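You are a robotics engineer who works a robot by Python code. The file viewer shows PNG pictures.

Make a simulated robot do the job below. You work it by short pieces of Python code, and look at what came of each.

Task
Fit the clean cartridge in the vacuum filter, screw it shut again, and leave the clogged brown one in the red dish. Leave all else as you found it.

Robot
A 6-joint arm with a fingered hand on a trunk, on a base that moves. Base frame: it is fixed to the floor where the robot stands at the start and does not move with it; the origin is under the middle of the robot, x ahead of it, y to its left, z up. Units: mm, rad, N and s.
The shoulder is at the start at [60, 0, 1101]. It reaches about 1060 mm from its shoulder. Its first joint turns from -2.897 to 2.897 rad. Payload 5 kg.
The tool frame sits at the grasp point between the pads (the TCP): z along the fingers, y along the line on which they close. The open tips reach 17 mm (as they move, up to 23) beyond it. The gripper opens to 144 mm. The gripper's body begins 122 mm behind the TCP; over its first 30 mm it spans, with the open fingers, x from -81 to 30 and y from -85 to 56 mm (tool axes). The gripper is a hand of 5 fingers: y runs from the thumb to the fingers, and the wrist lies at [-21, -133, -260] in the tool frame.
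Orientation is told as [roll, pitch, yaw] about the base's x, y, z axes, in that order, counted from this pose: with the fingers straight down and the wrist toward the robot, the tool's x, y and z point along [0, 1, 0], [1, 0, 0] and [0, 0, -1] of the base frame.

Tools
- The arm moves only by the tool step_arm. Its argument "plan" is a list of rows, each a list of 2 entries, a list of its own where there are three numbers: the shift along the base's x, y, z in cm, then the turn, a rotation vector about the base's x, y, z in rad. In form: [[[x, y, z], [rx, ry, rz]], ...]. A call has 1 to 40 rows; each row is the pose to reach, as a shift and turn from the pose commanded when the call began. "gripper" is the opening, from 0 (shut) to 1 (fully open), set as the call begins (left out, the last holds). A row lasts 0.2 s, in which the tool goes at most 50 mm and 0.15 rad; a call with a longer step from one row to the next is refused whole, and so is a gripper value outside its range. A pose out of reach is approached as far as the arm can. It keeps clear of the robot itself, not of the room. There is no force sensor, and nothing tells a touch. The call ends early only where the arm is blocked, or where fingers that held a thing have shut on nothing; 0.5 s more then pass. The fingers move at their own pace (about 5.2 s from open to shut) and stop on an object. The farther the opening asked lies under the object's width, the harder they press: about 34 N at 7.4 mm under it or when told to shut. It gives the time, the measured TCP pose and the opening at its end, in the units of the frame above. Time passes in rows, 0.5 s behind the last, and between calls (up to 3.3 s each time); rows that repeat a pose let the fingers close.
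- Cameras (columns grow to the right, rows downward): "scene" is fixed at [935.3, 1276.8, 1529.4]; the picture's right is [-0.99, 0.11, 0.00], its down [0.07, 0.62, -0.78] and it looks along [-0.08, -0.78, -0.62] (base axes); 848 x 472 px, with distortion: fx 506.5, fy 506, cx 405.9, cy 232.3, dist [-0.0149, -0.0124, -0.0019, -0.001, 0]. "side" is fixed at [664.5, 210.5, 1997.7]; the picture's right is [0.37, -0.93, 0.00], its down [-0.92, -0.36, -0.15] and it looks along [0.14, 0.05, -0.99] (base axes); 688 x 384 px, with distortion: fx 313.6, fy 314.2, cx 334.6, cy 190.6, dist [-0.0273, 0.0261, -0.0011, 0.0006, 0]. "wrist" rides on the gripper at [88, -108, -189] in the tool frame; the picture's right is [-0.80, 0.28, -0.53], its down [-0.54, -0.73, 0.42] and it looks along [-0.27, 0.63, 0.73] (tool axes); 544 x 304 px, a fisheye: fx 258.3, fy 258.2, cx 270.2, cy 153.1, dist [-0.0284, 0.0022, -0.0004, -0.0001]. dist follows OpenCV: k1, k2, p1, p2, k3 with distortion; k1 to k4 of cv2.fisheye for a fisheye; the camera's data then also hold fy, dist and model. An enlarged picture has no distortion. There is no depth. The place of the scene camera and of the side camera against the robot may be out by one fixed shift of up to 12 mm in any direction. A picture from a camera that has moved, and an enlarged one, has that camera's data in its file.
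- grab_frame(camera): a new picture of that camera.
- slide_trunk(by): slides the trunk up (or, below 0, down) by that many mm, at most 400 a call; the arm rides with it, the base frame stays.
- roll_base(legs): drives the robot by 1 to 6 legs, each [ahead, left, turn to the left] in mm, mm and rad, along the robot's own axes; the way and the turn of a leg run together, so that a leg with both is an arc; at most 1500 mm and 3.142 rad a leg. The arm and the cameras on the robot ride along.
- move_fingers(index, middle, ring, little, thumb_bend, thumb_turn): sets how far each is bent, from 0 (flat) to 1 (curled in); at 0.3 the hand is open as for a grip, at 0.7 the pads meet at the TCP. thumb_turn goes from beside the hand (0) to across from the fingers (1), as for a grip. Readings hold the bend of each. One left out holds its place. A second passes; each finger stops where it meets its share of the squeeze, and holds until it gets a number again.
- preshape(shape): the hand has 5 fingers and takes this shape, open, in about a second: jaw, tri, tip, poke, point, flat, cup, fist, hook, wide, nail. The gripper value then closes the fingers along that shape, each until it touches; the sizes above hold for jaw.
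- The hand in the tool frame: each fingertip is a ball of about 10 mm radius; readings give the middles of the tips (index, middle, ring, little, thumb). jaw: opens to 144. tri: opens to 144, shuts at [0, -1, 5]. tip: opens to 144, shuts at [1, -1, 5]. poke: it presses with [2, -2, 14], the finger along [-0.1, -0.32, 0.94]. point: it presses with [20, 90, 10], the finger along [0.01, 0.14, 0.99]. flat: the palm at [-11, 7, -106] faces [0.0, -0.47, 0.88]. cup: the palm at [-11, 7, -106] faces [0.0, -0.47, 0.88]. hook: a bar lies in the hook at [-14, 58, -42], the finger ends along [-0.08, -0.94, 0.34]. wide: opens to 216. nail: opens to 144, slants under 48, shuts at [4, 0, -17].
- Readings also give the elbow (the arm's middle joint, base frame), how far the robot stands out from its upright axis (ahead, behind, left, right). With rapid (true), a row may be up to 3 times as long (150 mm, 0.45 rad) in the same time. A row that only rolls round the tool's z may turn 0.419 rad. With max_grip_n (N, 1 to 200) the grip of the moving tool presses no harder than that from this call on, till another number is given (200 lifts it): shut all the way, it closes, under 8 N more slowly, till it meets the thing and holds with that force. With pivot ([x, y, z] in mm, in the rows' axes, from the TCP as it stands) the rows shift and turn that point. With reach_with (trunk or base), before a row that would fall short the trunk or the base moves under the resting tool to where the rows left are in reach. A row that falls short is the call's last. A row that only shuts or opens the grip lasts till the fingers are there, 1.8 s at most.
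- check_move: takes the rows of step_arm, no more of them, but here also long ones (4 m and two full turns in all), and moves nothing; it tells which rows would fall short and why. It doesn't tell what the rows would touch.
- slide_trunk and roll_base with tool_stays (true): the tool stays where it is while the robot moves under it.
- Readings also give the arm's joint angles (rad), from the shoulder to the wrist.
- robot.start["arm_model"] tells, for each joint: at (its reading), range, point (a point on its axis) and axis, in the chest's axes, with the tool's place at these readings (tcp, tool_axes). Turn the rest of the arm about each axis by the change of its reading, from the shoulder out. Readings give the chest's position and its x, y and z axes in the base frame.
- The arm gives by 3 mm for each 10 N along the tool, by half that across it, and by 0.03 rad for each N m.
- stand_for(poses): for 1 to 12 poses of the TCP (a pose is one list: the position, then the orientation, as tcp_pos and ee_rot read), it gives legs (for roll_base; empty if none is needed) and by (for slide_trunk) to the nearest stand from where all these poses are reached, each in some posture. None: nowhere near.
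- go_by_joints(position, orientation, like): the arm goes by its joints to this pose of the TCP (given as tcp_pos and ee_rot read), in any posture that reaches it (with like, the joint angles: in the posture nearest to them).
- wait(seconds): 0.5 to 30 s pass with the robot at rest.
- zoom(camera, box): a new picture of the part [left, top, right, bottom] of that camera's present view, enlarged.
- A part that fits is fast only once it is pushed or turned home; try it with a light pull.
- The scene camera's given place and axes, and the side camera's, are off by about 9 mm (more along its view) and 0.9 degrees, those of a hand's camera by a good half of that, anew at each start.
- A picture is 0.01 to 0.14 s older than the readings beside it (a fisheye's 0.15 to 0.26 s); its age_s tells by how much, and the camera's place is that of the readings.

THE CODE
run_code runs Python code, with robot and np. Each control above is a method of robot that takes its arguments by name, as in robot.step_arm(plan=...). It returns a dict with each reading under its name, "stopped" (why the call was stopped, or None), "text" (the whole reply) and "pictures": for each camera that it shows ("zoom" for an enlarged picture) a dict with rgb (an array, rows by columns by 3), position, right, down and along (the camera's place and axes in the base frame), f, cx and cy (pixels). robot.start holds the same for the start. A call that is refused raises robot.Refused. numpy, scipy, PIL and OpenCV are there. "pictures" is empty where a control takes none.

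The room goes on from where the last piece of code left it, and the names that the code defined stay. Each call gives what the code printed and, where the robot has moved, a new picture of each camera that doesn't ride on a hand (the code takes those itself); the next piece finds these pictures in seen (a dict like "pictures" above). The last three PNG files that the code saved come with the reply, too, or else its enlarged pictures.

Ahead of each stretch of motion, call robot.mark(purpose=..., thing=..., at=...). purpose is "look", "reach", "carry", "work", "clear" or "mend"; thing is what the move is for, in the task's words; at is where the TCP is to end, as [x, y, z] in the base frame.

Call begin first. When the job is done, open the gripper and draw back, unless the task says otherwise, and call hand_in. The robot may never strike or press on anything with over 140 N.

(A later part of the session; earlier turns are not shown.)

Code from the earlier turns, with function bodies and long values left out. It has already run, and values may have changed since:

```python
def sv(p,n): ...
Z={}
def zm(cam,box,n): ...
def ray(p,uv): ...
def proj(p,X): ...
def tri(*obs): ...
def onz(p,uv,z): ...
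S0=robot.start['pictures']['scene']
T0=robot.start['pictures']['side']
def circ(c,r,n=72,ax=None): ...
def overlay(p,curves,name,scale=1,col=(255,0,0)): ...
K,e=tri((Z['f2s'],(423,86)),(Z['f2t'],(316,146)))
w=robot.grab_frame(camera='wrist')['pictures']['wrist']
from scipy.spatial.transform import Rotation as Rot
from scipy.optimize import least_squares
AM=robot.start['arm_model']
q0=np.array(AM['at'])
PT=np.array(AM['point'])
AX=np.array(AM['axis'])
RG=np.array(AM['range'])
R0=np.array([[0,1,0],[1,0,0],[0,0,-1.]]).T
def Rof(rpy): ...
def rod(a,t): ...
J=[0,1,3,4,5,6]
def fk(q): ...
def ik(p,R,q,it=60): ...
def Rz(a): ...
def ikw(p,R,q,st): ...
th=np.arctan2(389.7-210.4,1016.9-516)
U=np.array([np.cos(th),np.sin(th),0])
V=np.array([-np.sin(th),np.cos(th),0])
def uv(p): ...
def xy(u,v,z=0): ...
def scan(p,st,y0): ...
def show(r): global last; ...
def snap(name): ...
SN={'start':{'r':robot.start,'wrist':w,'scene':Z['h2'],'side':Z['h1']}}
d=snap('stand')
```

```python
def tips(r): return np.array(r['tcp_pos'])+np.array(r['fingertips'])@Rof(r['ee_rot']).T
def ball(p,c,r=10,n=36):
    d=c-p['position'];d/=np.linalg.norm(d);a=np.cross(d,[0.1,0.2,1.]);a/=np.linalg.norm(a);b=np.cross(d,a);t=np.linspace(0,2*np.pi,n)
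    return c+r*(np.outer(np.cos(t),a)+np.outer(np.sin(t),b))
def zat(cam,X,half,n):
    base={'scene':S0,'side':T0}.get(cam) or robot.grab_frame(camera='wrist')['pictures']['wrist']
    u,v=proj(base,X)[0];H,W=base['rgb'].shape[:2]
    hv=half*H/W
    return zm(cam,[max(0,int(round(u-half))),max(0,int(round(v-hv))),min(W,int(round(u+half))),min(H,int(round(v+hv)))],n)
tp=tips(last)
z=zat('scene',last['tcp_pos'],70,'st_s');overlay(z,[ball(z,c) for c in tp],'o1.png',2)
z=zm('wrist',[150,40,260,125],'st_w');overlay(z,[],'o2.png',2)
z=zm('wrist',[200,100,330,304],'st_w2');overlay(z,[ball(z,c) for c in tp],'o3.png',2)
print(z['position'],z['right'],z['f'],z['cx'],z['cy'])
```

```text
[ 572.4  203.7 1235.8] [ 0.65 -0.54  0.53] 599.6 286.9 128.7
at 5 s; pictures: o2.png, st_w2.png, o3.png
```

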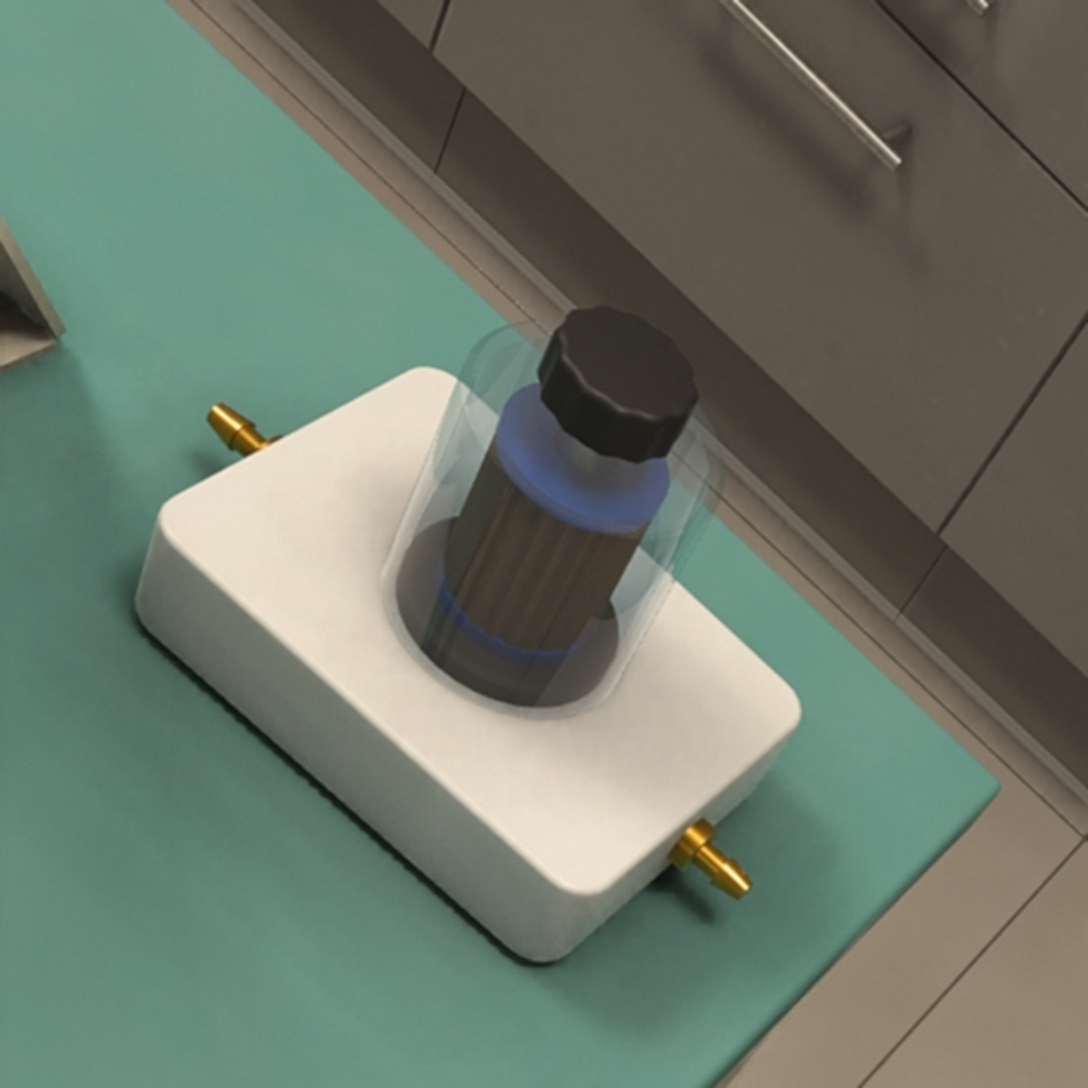

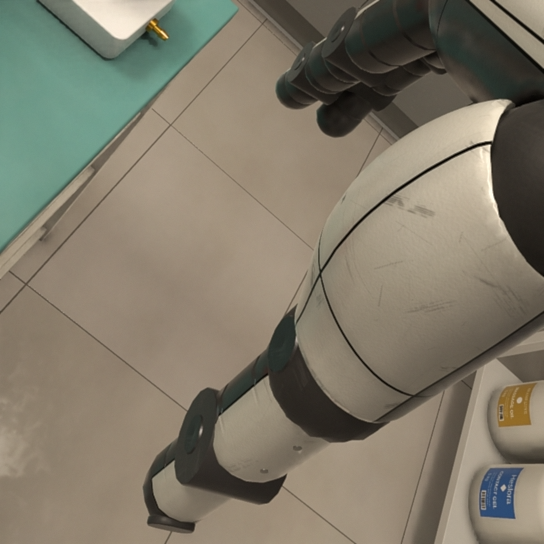

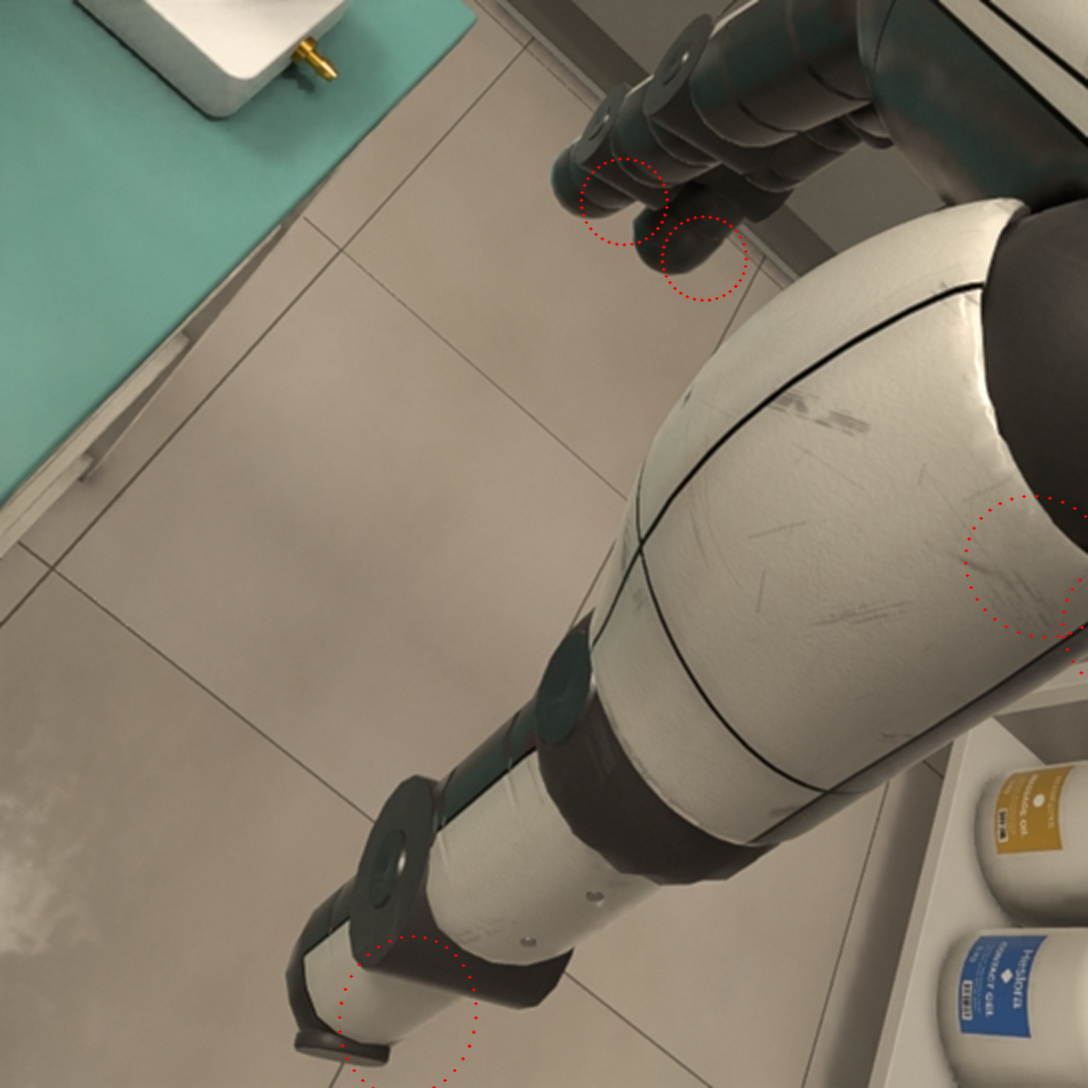

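View /workdir/runs/start0/o1.png

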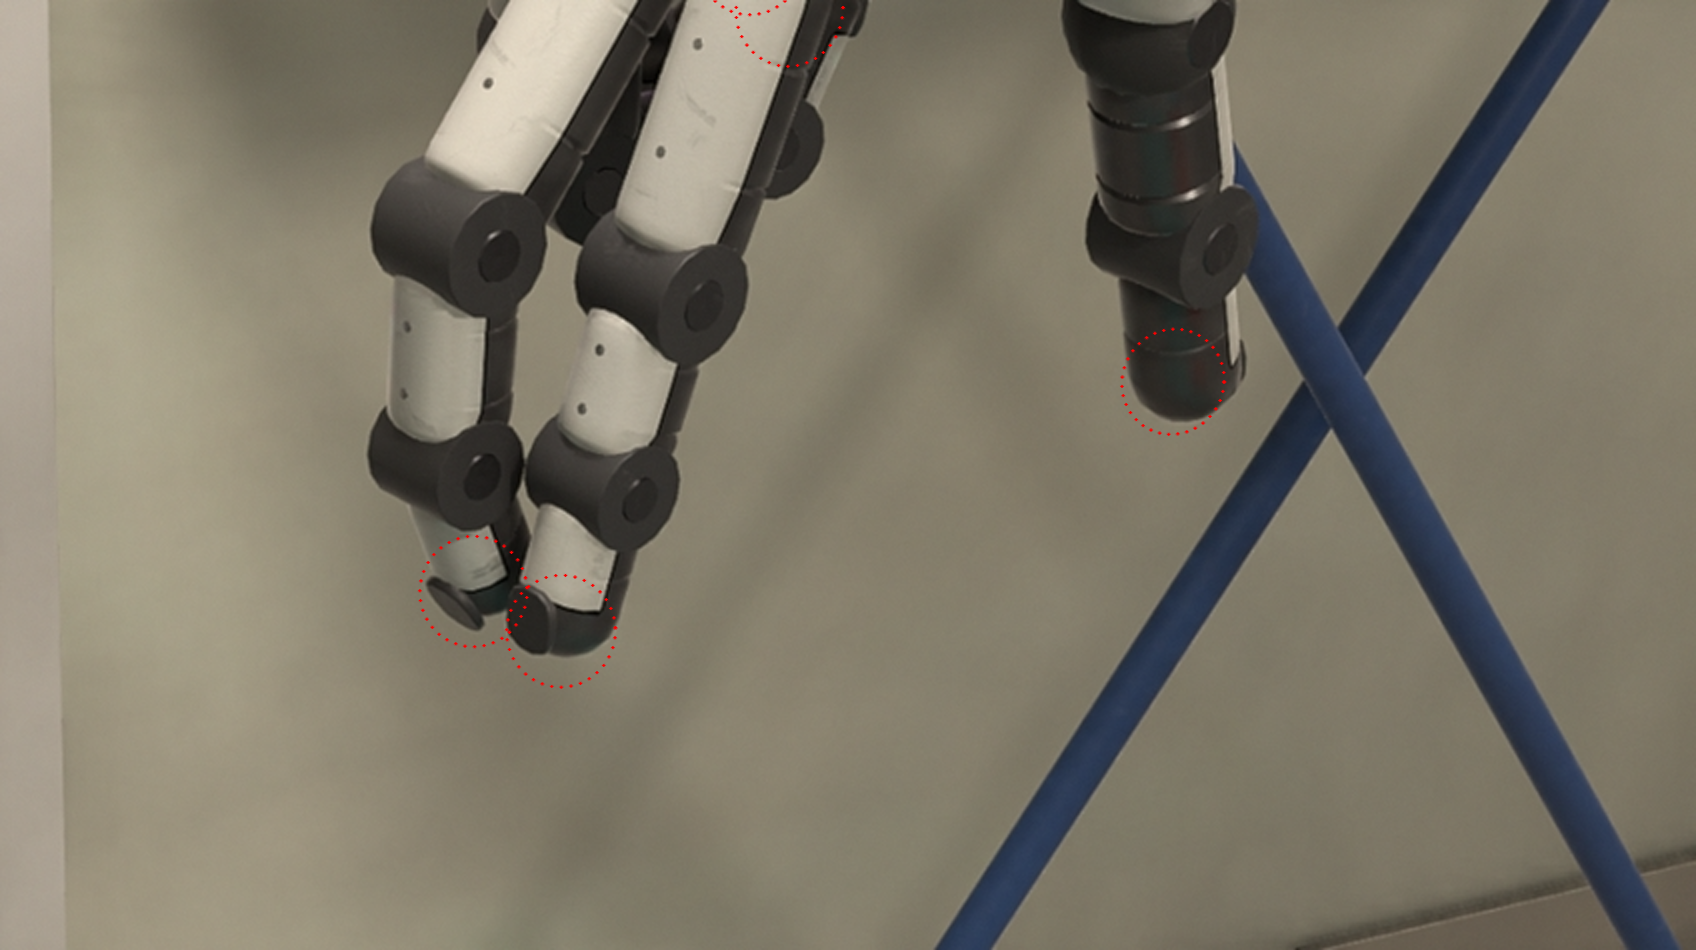

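```python
ZR={'st_s':last,'st_w':last,'st_w2':last}
def zm(cam,box,n):
    z=robot.zoom(camera=cam,box=box)['pictures']['zoom']; z['cam']=cam; Z[n]=z; ZR[n]=last; return z
for n in ['st_w','st_w2']: Z[n]['cam']='wrist'
for n in ['st_s','filt_s','cart_s','board_s','f2s','h2']: Z[n]['cam']='scene'
for n in ['filt_t','cart_t','table_t','f2t','h1']: Z[n]['cam']='side'
z=zm('wrist',[0,100,130,300],'st_w3');overlay(z,[],'o1.png',2)
z=zm('side',[230,215,335,285],'red_t');overlay(z,[],'o2.png',2)
z=zm('side',[320,175,390,230],'st_t');overlay(z,[ball(z,c) for c in tp],'o3.png',2)
```

```text
at 5 s; pictures: o1.png, o2.png, o3.png
```

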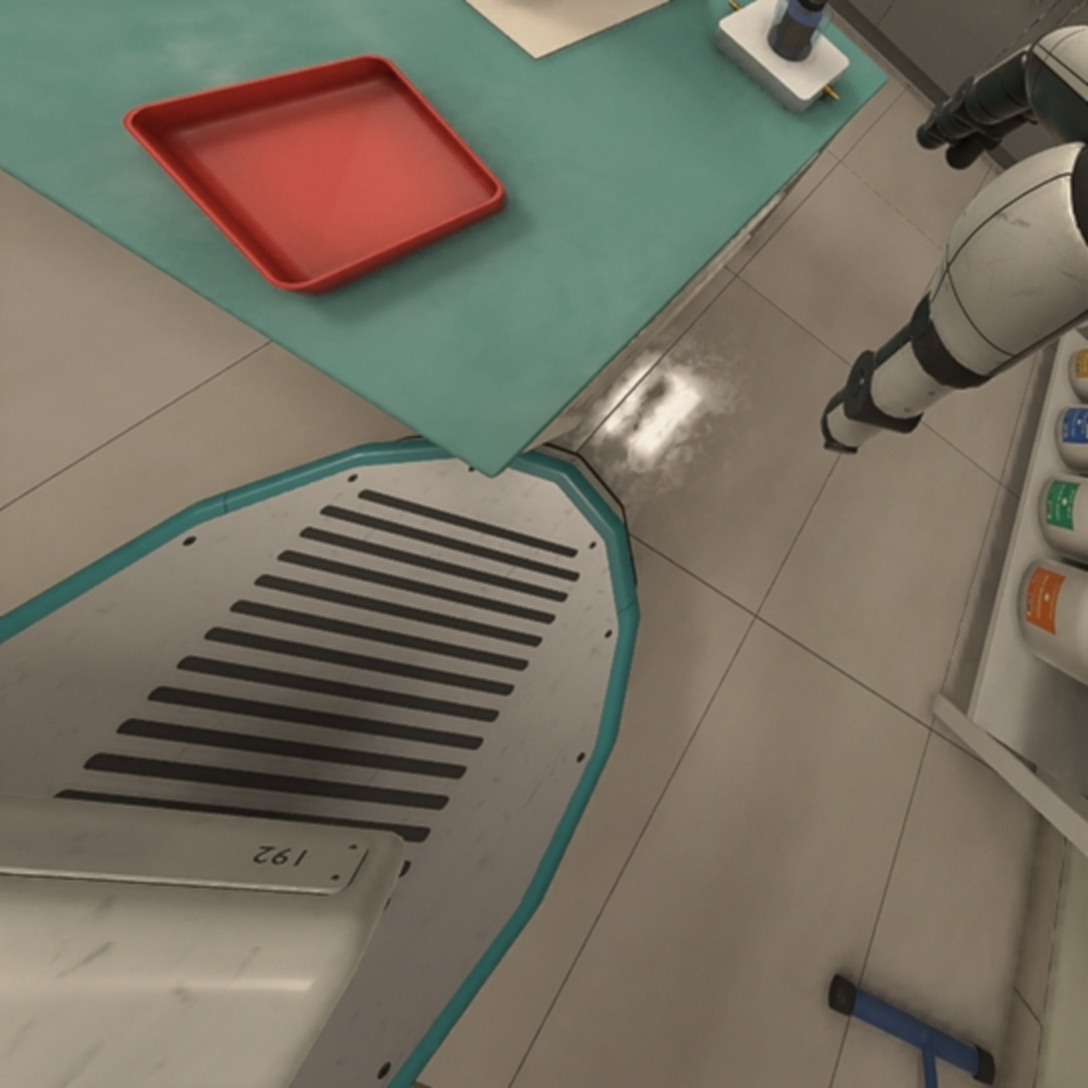

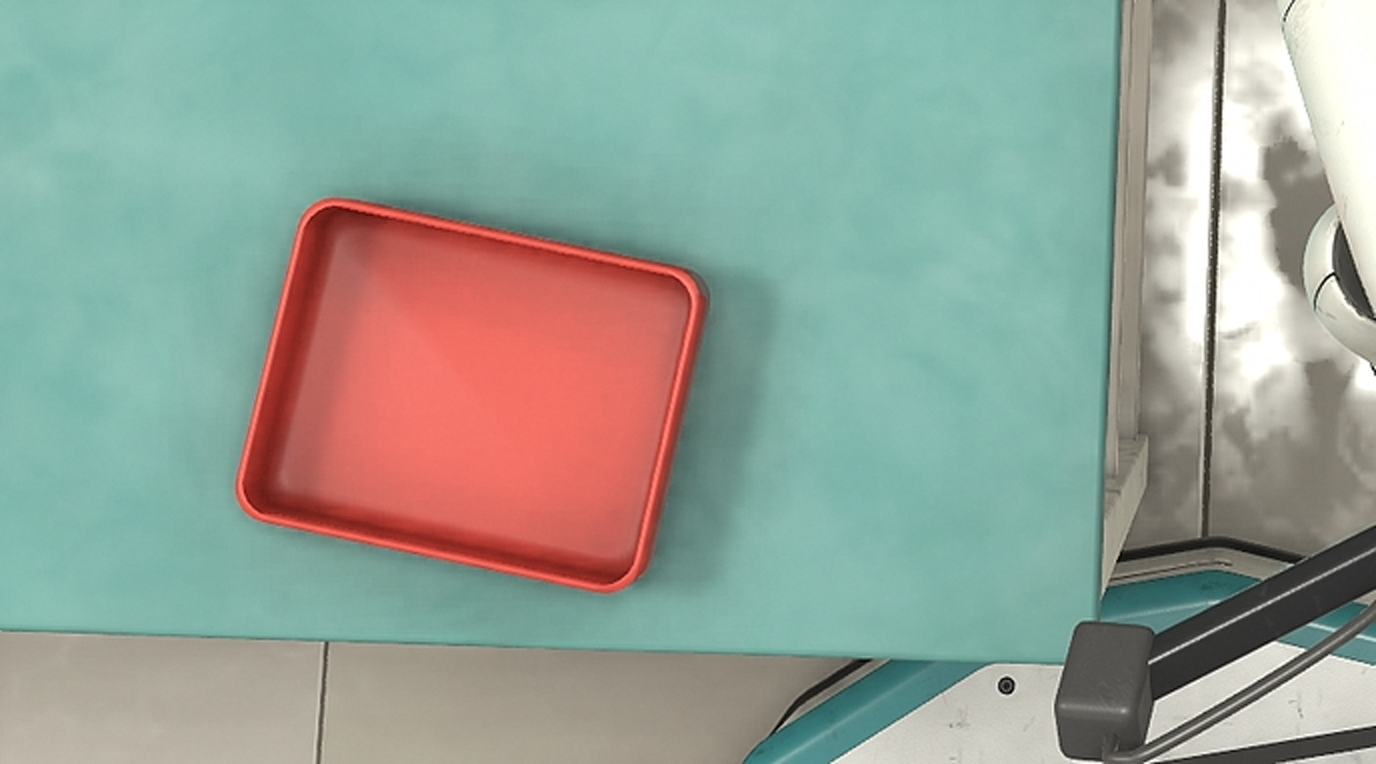

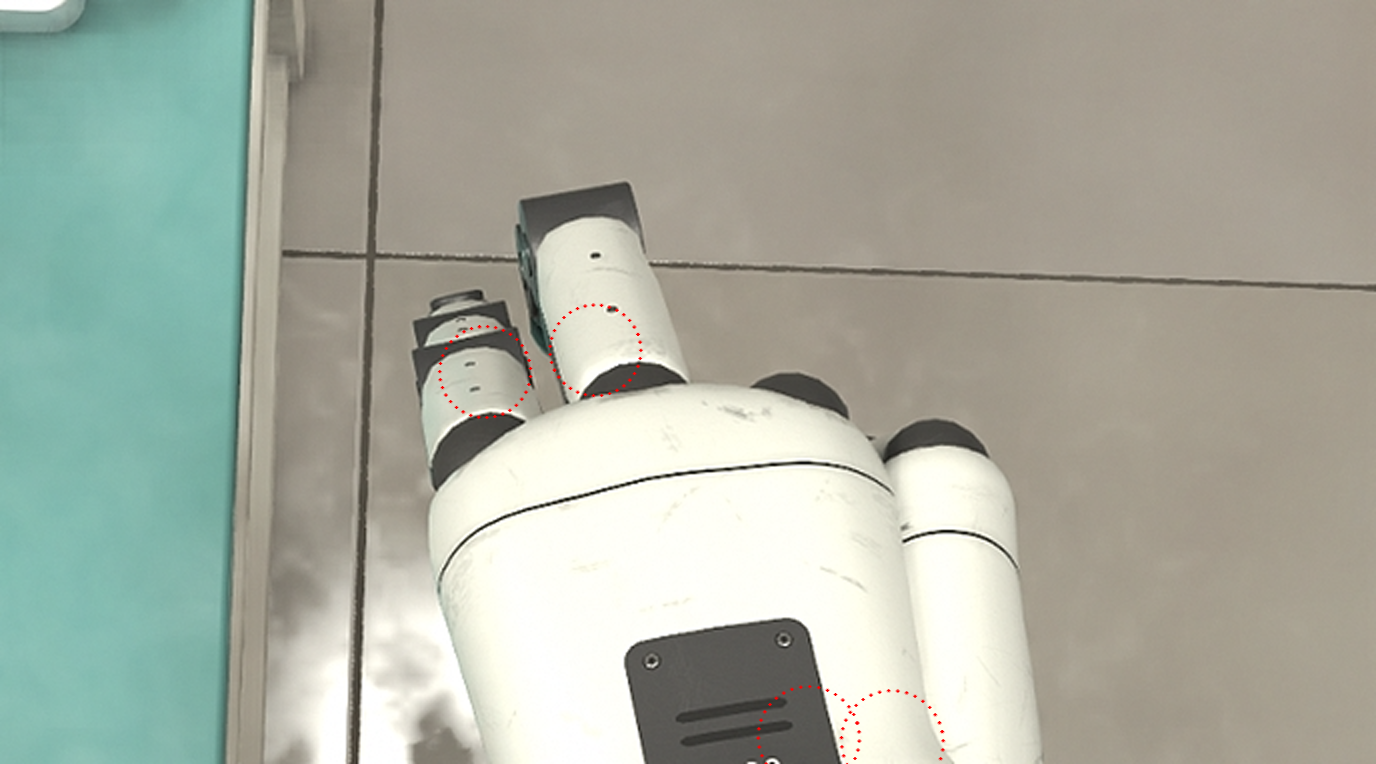

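```python
OBS=[]  # (picture, point name or ('tip',i), uv, sigma in mm at the point)
def ob(pic,name,u,v,s=0.5,sc=2): OBS.append((pic,name,((u+0.5)/sc-0.5,(v+0.5)/sc-0.5),s))
ob('f2s','knob0',423,86,.3,1);ob('f2t','knob0',316,146,.3,1);ob('st_w','knob0',624,361,.4)
ob('filt_s','tabFR',84,237,.8,1);ob('filt_t','tabFR',553,13,.8,1);ob('st_w','tabFR',999,785,.8)
ob('filt_s','nozL',481,385,.6,1);ob('f2t','nozL',62,228,.4,1);ob('st_w','nozL',214,412,.5)
ob('f2t','nozR',662,247,.4,1);ob('st_w','nozR',745,889,.5)
ob('cart_s','cart',439,124,.4,1);ob('cart_t','cart',224,220,.5,1)
ob('board_s','bA',334,17,1.5,1);ob('table_t','bA',397,167,1.5,1)
ob('board_s','bB',616,258,1.5,1);ob('table_t','bB',79,152,1.5,1)
ob('table_t','tabNR',582,359,1.5,1);ob('st_w3','tabNR',493,476,1.5)
ob('table_t','foot',444,214,1.5,1);ob('st_w3','foot',537,58,1.5)
ob('st_s',('tip',4),1183,368,1.);ob('st_s',('tip',0),567,608,1.);ob('st_s',('tip',1),487,567,1.5)
ob('st_w2',('tip',0),590,179,1.);ob('st_w2',('tip',1),671,236,1.);ob('st_w2',('tip',4),356,972,1.5)
ZR['h2']=robot.start
ob('h2',('tip',4),611,294,1.5,1);ob('h2',('tip',0),249,315,1.5,1)
CAMS=['scene','side','wrist'];CAL={c:np.zeros(6) for c in CAMS};PTS={}
def corr(p,cal=None,r=None,dp=None):
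    cal=cal or CAL
    if isinstance(p,str): r=ZR.get(p);p=Z[p]
    c=cal[p['cam']];o=dict(p);t=c[:3];Rv=c[3:]/1000
    if p['cam']=='wrist':
        Rt=Rof(r['ee_rot']);t=Rt@t;Rv=Rt@Rv
        if dp is not None: t=t+dp
    M=Rot.from_rotvec(Rv).as_matrix()
    A=np.stack([p['right'],p['down'],p['along']],1);u_,_,v_=np.linalg.svd(A);A=M@u_@v_
    o['position']=p['position']+t;o['right'],o['down'],o['along']=A.T
    return o
def BA(verbose=True):
    names=sorted({o[1] for o in OBS if isinstance(o[1],str)})
    tms=sorted({ZR[o[0]]['time'] for o in OBS if o[0] in ZR})
    x0=np.r_[np.concatenate([CAL[c] for c in CAMS]),np.concatenate([PTS[n] if n in PTS else tri(*[(corr(o[0]),o[2]) for o in OBS if o[1]==n])[0] for n in names]),np.zeros(3*len(tms))]
    def un(x): return {c:x[6*i:6*i+6] for i,c in enumerate(CAMS)},{n:x[18+3*i:21+3*i] for i,n in enumerate(names)},{t:x[18+3*len(names)+3*i:21+3*len(names)+3*i] for i,t in enumerate(tms)}
    def res(x):
        cal,P,D=un(x);out=[];cache={}
        for pic,n,q,s in OBS:
            dp=D[ZR[pic]['time']] if pic in ZR else np.zeros(3)
            if pic not in cache: cache[pic]=corr(pic,cal,dp=dp)
            p=cache[pic];X=P[n] if isinstance(n,str) else tips(ZR[pic])[n[1]]+dp
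            out.append((proj(p,X)[0]-q)/p['f']*((X-p['position'])@p['along'])/s)
        for c in CAMS: out.append(cal[c]/(np.array([4,4,4,7,7,7]) if c=='wrist' else np.array([9,9,9,11,11,11])))
        for t in tms: out.append(D[t]/0.5)
        out.append([(P['nozL'][2]-P['nozR'][2])/.3,(P['tabFR'][2]-P['tabNR'][2])/.5]);out.append(((P['nozL']+P['nozR'])/2-P['knob0'])[:2]/.4)
        return np.concatenate(out)
    s=least_squares(res,x0);cal,P,D=un(s.x);CAL.update(cal);PTS.update(P)
    sd=np.sqrt(np.diag(np.linalg.inv(s.jac.T@s.jac)))
    print('cost',round(2*s.cost,1),'n',len(s.fun)-len(x0))
    if verbose:
        for c in CAMS: print(c,CAL[c])
        for i,n in enumerate(names): print(n,P[n],sd[18+3*i:21+3*i])
        print(D)
        for i,o in enumerate(OBS):
            e=s.fun[2*i:2*i+2]
            if np.abs(e).max()>1.5: print('  res',o[0],o[1],e*o[3])
BA()
cmdP=np.array(last['tcp_pos'],float);cmdR=Rof(last['ee_rot'])
def rows_to(way,vmax=40,wmax=0.13,ease=True):
    # way: list of (position, yaw); rows spaced along the polyline with eased ends
    y0=Rot.from_matrix(cmdR@R0.T).as_euler('xyz')[2]
    P=np.array([np.r_[cmdP,y0]]+[np.r_[p,y] for p,y in way])
    L=np.maximum(np.linalg.norm(np.diff(P[:,:3],axis=0),axis=1)/vmax,np.abs(np.diff(P[:,3]))/wmax)+1e-9
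    S=np.r_[0,np.cumsum(L)];n=max(1,int(np.ceil(S[-1]+(1 if ease else 0))))
    wv=np.ones(n)
    if ease and n>=3: wv[0]=wv[-1]=0.5
    s=np.cumsum(wv)/wv.sum()*S[-1]
    Q=np.stack([np.interp(s,S,P[:,k]) for k in range(4)],1)
    return [(q[:3],Rof([0,0,q[3]])) for q in Q]
def toplan(poses): return [[list((p-cmdP)/10),list(Rot.from_matrix(R@cmdR.T).as_rotvec())] for p,R in poses]
def run(poses,**kw):
    global cmdP,cmdR
    r=robot.step_arm(plan=toplan(poses),**kw);cmdP,cmdR=np.array(poses[-1][0],float),poses[-1][1]
    show(r);print('cmd',cmdP)
    if r['stopped']: print(r['text'])
    return r
ps=rows_to([(np.r_[PTS['knob0'][:2],985],-1.0)])
print(robot.check_move(plan=toplan(ps))['text'])
st=[204.6,51.5,0.539,987.2];o=scan(PTS['knob0']+[0,0,12],st,0.54)
for y in list(o)[::2]: print(y,o[y])
```

```text
cost 19.1 n 35
scene [-8.83  1.74 -2.01  2.56  4.38 12.06]
side [-2.1   0.94 -0.45 -5.1   1.63  3.16]
wrist [-8.52 -1.92 -3.69  0.92  5.08  5.95]
bA [ 682.11  520.87 1065.58] [1.81 2.27 2.26]
bB [ 545.23  914.52 1064.77] [3.16 3.44 3.22]
cart [399.6  786.43 856.57] [3.15 2.87 3.16]
foot [643.53 503.32 806.07] [1.85 3.21 5.4 ]
knob0 [867.2  449.79 923.04] [1.36 1.65 1.47]
nozL [838.8  528.97 821.52] [1.54 1.94 1.91]
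nozR [895.86 370.85 821.57] [1.47 1.58 1.91]
tabFR [1013.6   386.97  799.78] [1.85 1.96 2.14]
tabNR [510.33 204.46 799.78] [2.1  1.99 2.2 ]
{0.0: array([-0.17, -0.  ,  0.12]), 5.2: array([ 0.2 , -0.01, -0.11])}
every row is in reach
fingertips at the last pose, as now bent (base frame): [[922.0, 389.0, 980.0], [902.0, 374.0, 979.0], [832.0, 439.0, 1061.0], [817.0, 433.0, 1065.0], [823.0, 520.0, 982.0]]
-1.26 [-0.19  1.08  0.    0.4  -1.54  2.42  0.93]
-1.06 [-0.19  0.88  0.    0.76 -1.3   2.02  1.11]
-0.86 [-0.19  0.75  0.    0.97 -1.19  1.76  1.13]
-0.66 [-0.18  0.66  0.    1.13 -1.11  1.53  1.1 ]
-0.46 [-0.16  0.58  0.    1.26 -1.03  1.32  1.03]
-0.26 [-0.14  0.51  0.    1.36 -0.94  1.12  0.92]
-0.06 [-0.1   0.46  0.    1.43 -0.81  0.95  0.75]
0.14 [-0.06  0.43  0.    1.47 -0.64  0.8   0.51]
0.34 [-0.01  0.42  0.    1.49 -0.41  0.71  0.17]
0.54 [ 0.03  0.42  0.    1.49 -0.14  0.68 -0.23]
0.74 [ 0.08  0.45  0.    1.45  0.09  0.74 -0.65]
0.94 [ 0.12  0.49  0.    1.39  0.23  0.86 -1.  ]
1.14 [ 0.15  0.55  0.    1.3   0.29  1.02 -1.3 ]
1.34 [ 0.17  0.62  0.    1.19  0.29  1.21 -1.55]
1.54 [ 0.18  0.71  0.    1.04  0.24  1.41 -1.77]
1.74 [ 0.19  0.82  0.    0.86  0.15  1.65 -1.98]
1.94 [ 0.18  0.97  0.    0.6   0.02  1.93 -2.21]
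at 5 s; pictures: scene, side
```

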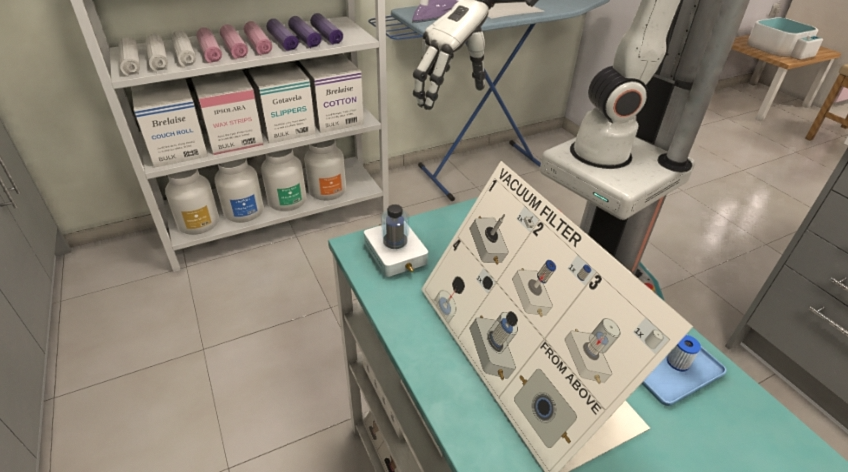

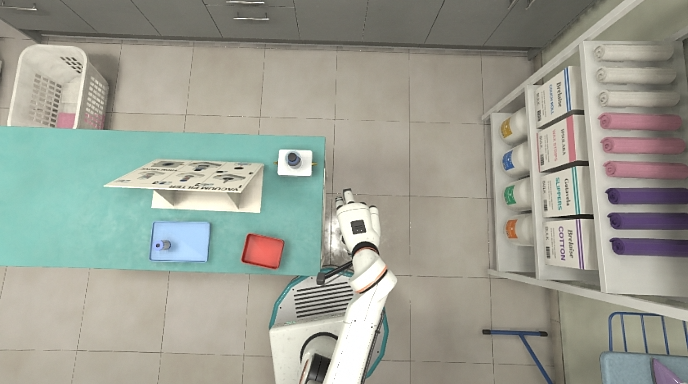

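```python
robot.mark(purpose='reach',thing='knob of the vacuum filter',at=[867,450,931])
run(rows_to([(np.array([867.2,449.8,968]),-0.97)],wmax=0.11),gripper=0.36)
tp=tips(last)
zat('scene',[867,450,935],45,'pg_s');z=corr('pg_s');overlay(z,[ball(z,c) for c in tp]+[circ(PTS['knob0'],15.6)],'o1.png',2)
zat('wrist',[867,450,925],48,'pg_w');z=corr('pg_w');overlay(z,[ball(z,c) for c in tp]+[circ(PTS['knob0'],15.6)],'o2.png',2)
zat('wrist',[867,450,860],110,'pg_w2');z=corr('pg_w2');overlay(z,[ball(z,c,2,8) for c in PTS.values()],'o3.png',2)
```

```text
{'stopped': None, 'time': 9.4, 'tcp_pos': [869.4, 450.5, 968.2], 'ee_rot': [0.0, -0.004, -0.967], 'gripper_width': 53.6, 'bend': [0.56, 0.56, 0.95, 0.96, 0.55, 1.0], 'fingertips': [[11.9, 35.9, 5.0], [-12.5, 36.4, 4.6], [-36.4, -10.1, -78.0], [-50.0, -11.0, -88.3], [0.1, -37.8, 3.8]], 'joint angles': [-0.19, 0.819, 0.0, 0.78, -1.299, 1.986, 1.035], 'robot x, y, heading': [200.8, 49.6, 0.539], 'chest position': [204.8, 52.8, 987.5]}
cmd [867.2 449.8 968. ]
at 9 s; pictures: scene, side, o1.png, o2.png, o3.png
```

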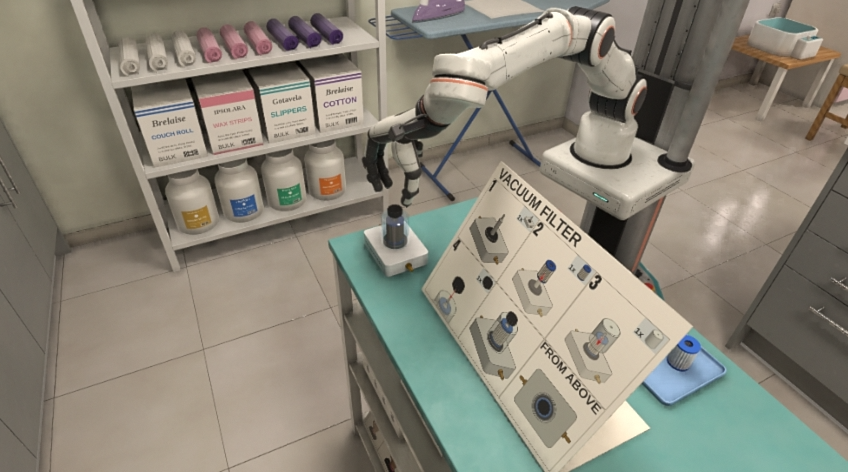

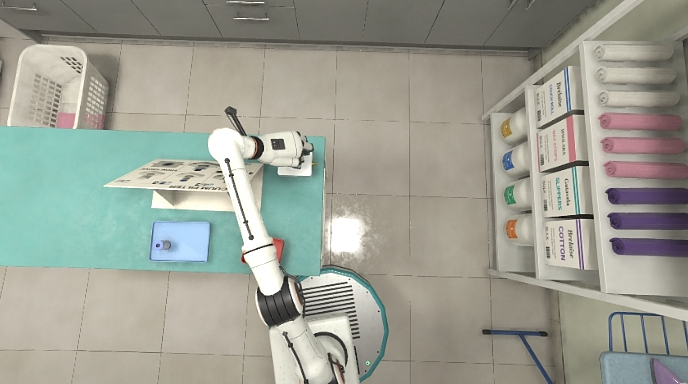

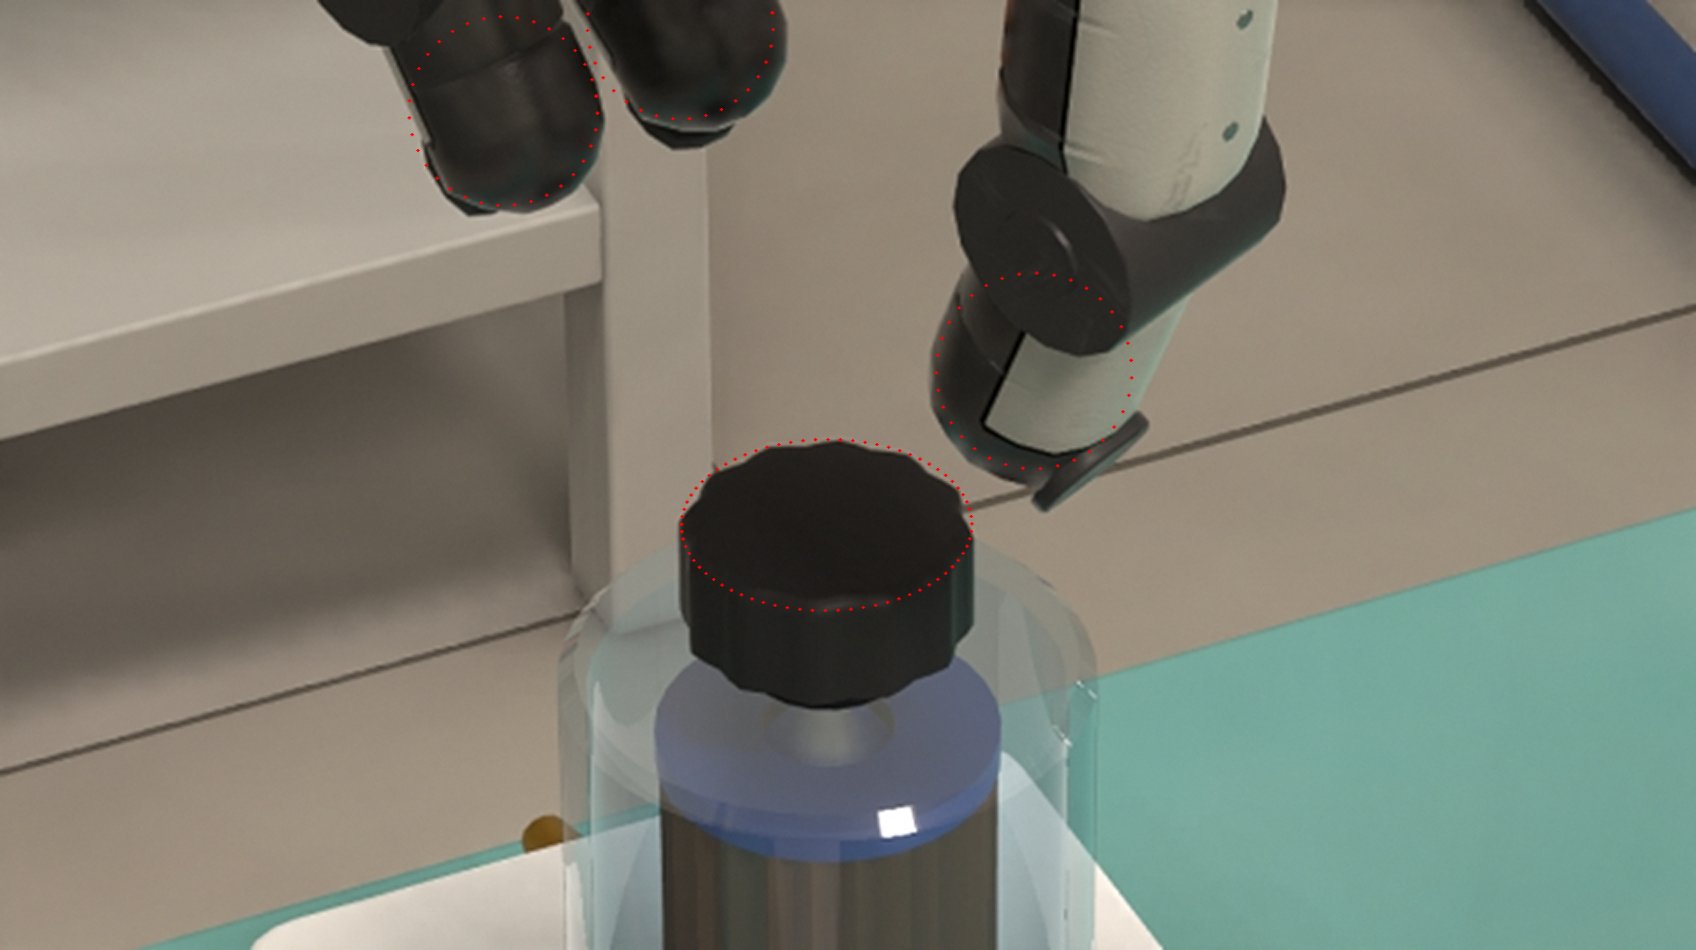

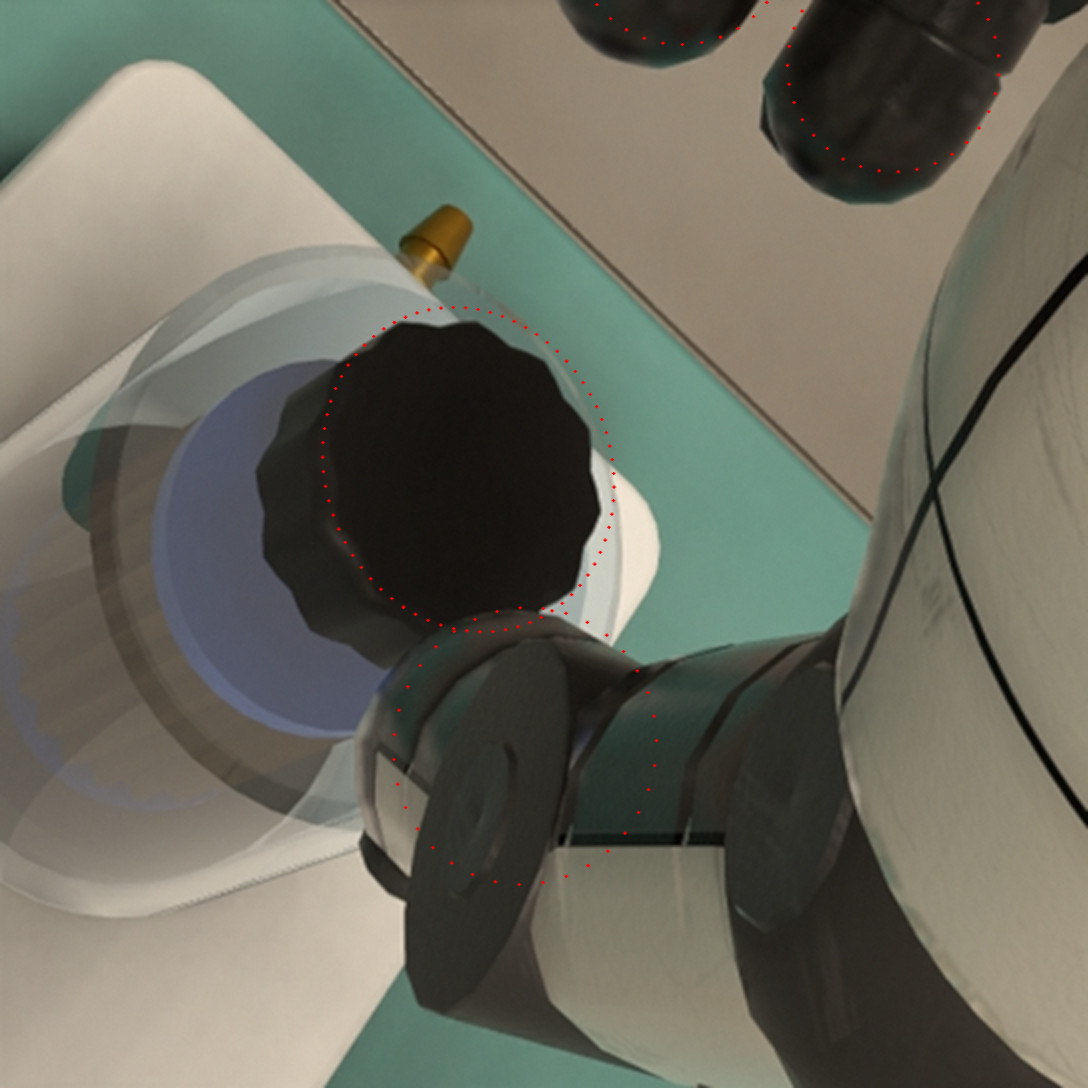

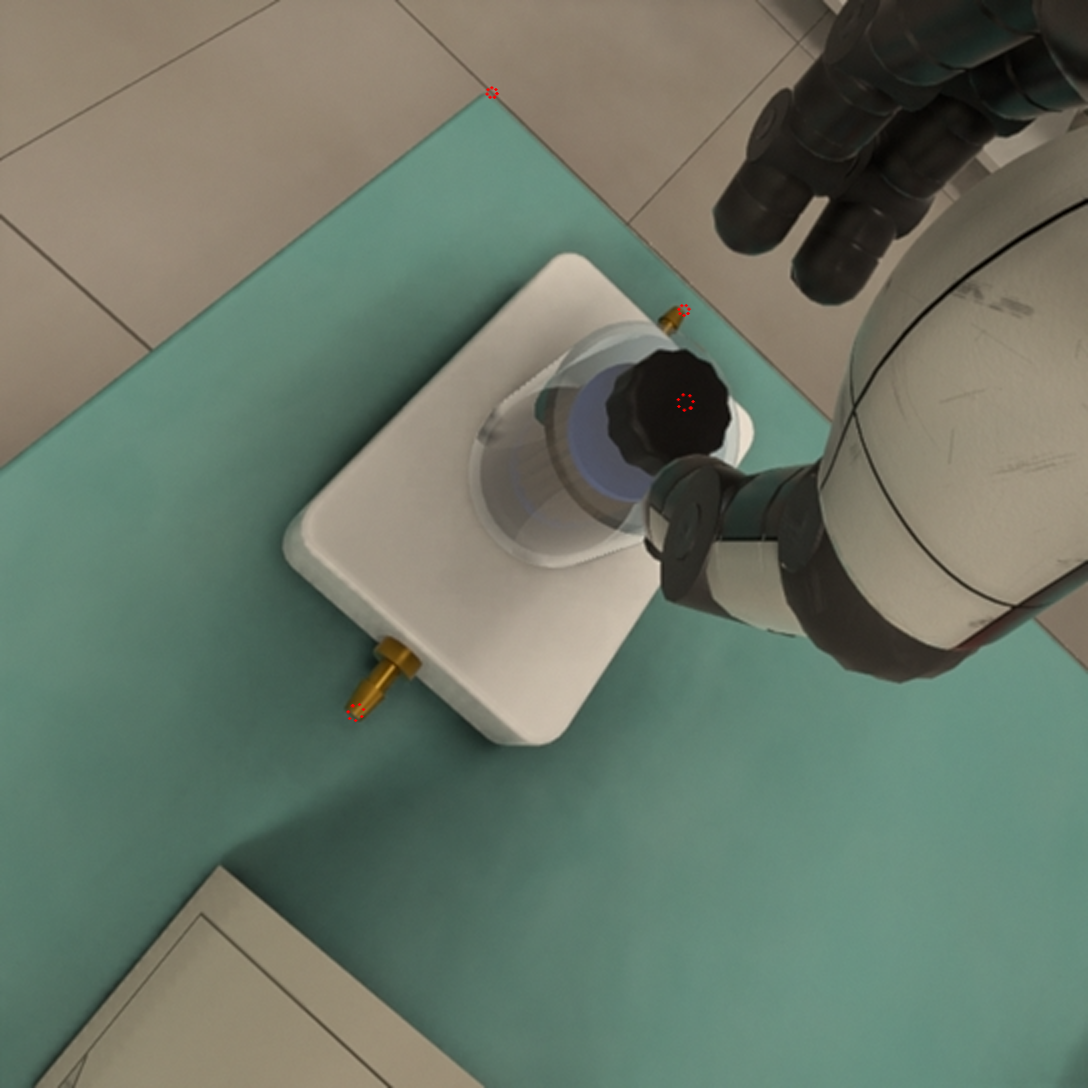

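```python
ob('pg_w','knob0',458,481,.4);ob('pg_w','nozR',456,220,.6);ob('pg_w2','nozL',356,710,.5);ob('pg_w2','tabFR',488,92,.8)
ob('pg_w2','bL',220,867,1.5);ob('board_s','bL',220,204,1.5,1);ob('filt_t','bL',125,197,1.5,1)
ob('pg_s',('tip',0),510,117,1.);ob('pg_s',('tip',1),693,36,1.);ob('pg_s',('tip',4),1031,384,1.)
ob('pg_w',('tip',1),872,95,1.);ob('pg_w',('tip',4),490,752,1.);ob('pg_w2',('tip',0),754,213,1.)
BA()
K=PTS['knob0'].copy()
def filt_model(K,dz=0): return [circ([K[0],K[1],K[2]+z],r) for z,r in [(dz,15.6),(dz-13,15.6),(-17,29),(-85,29),(-28,18.7),(-85,25.5)]]
for n,o in [('pg_s','o1.png'),('pg_w','o2.png'),('st_w','o3.png')]:
    z=corr(n);overlay(z,[ball(z,c) for c in tips(ZR[n])]+filt_model(K),o,2)
```

```text
cost 46.2 n 58
scene [-8.85  0.98  0.19  4.35  4.58 12.27]
side [-0.4   2.56  1.01 -7.36  2.72  6.25]
wrist [-8.23 -0.08 -6.15  6.32  2.38  4.44]
bA [ 681.92  520.45 1066.2 ] [1.47 1.85 2.01]
bB [ 543.9   913.42 1065.01] [2.39 2.28 2.72]
bL [822.94 568.17 805.17] [1.21 1.34 2.21]
cart [397.96 785.24 855.9 ] [2.34 1.94 2.23]
foot [643.03 502.1  807.23] [1.39 2.82 5.17]
knob0 [867.06 449.71 923.34] [0.6  0.79 0.86]
nozL [838.43 528.33 821.45] [0.79 0.96 1.11]
nozR [896.02 370.86 821.42] [0.62 0.74 1.13]
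tabFR [1013.91  387.06  799.51] [0.89 0.89 1.46]
tabNR [510.08 203.11 799.51] [1.66 1.66 1.55]
{0.0: array([-0.13,  0.01,  0.06]), 5.2: array([ 0.2 ,  0.  , -0.09]), 9.4: array([-0.04, -0.02,  0.03])}
  res st_w2 ('tip', 0) [-1.12  1.57]
at 9 s; pictures: o1.png, o2.png, o3.png
```

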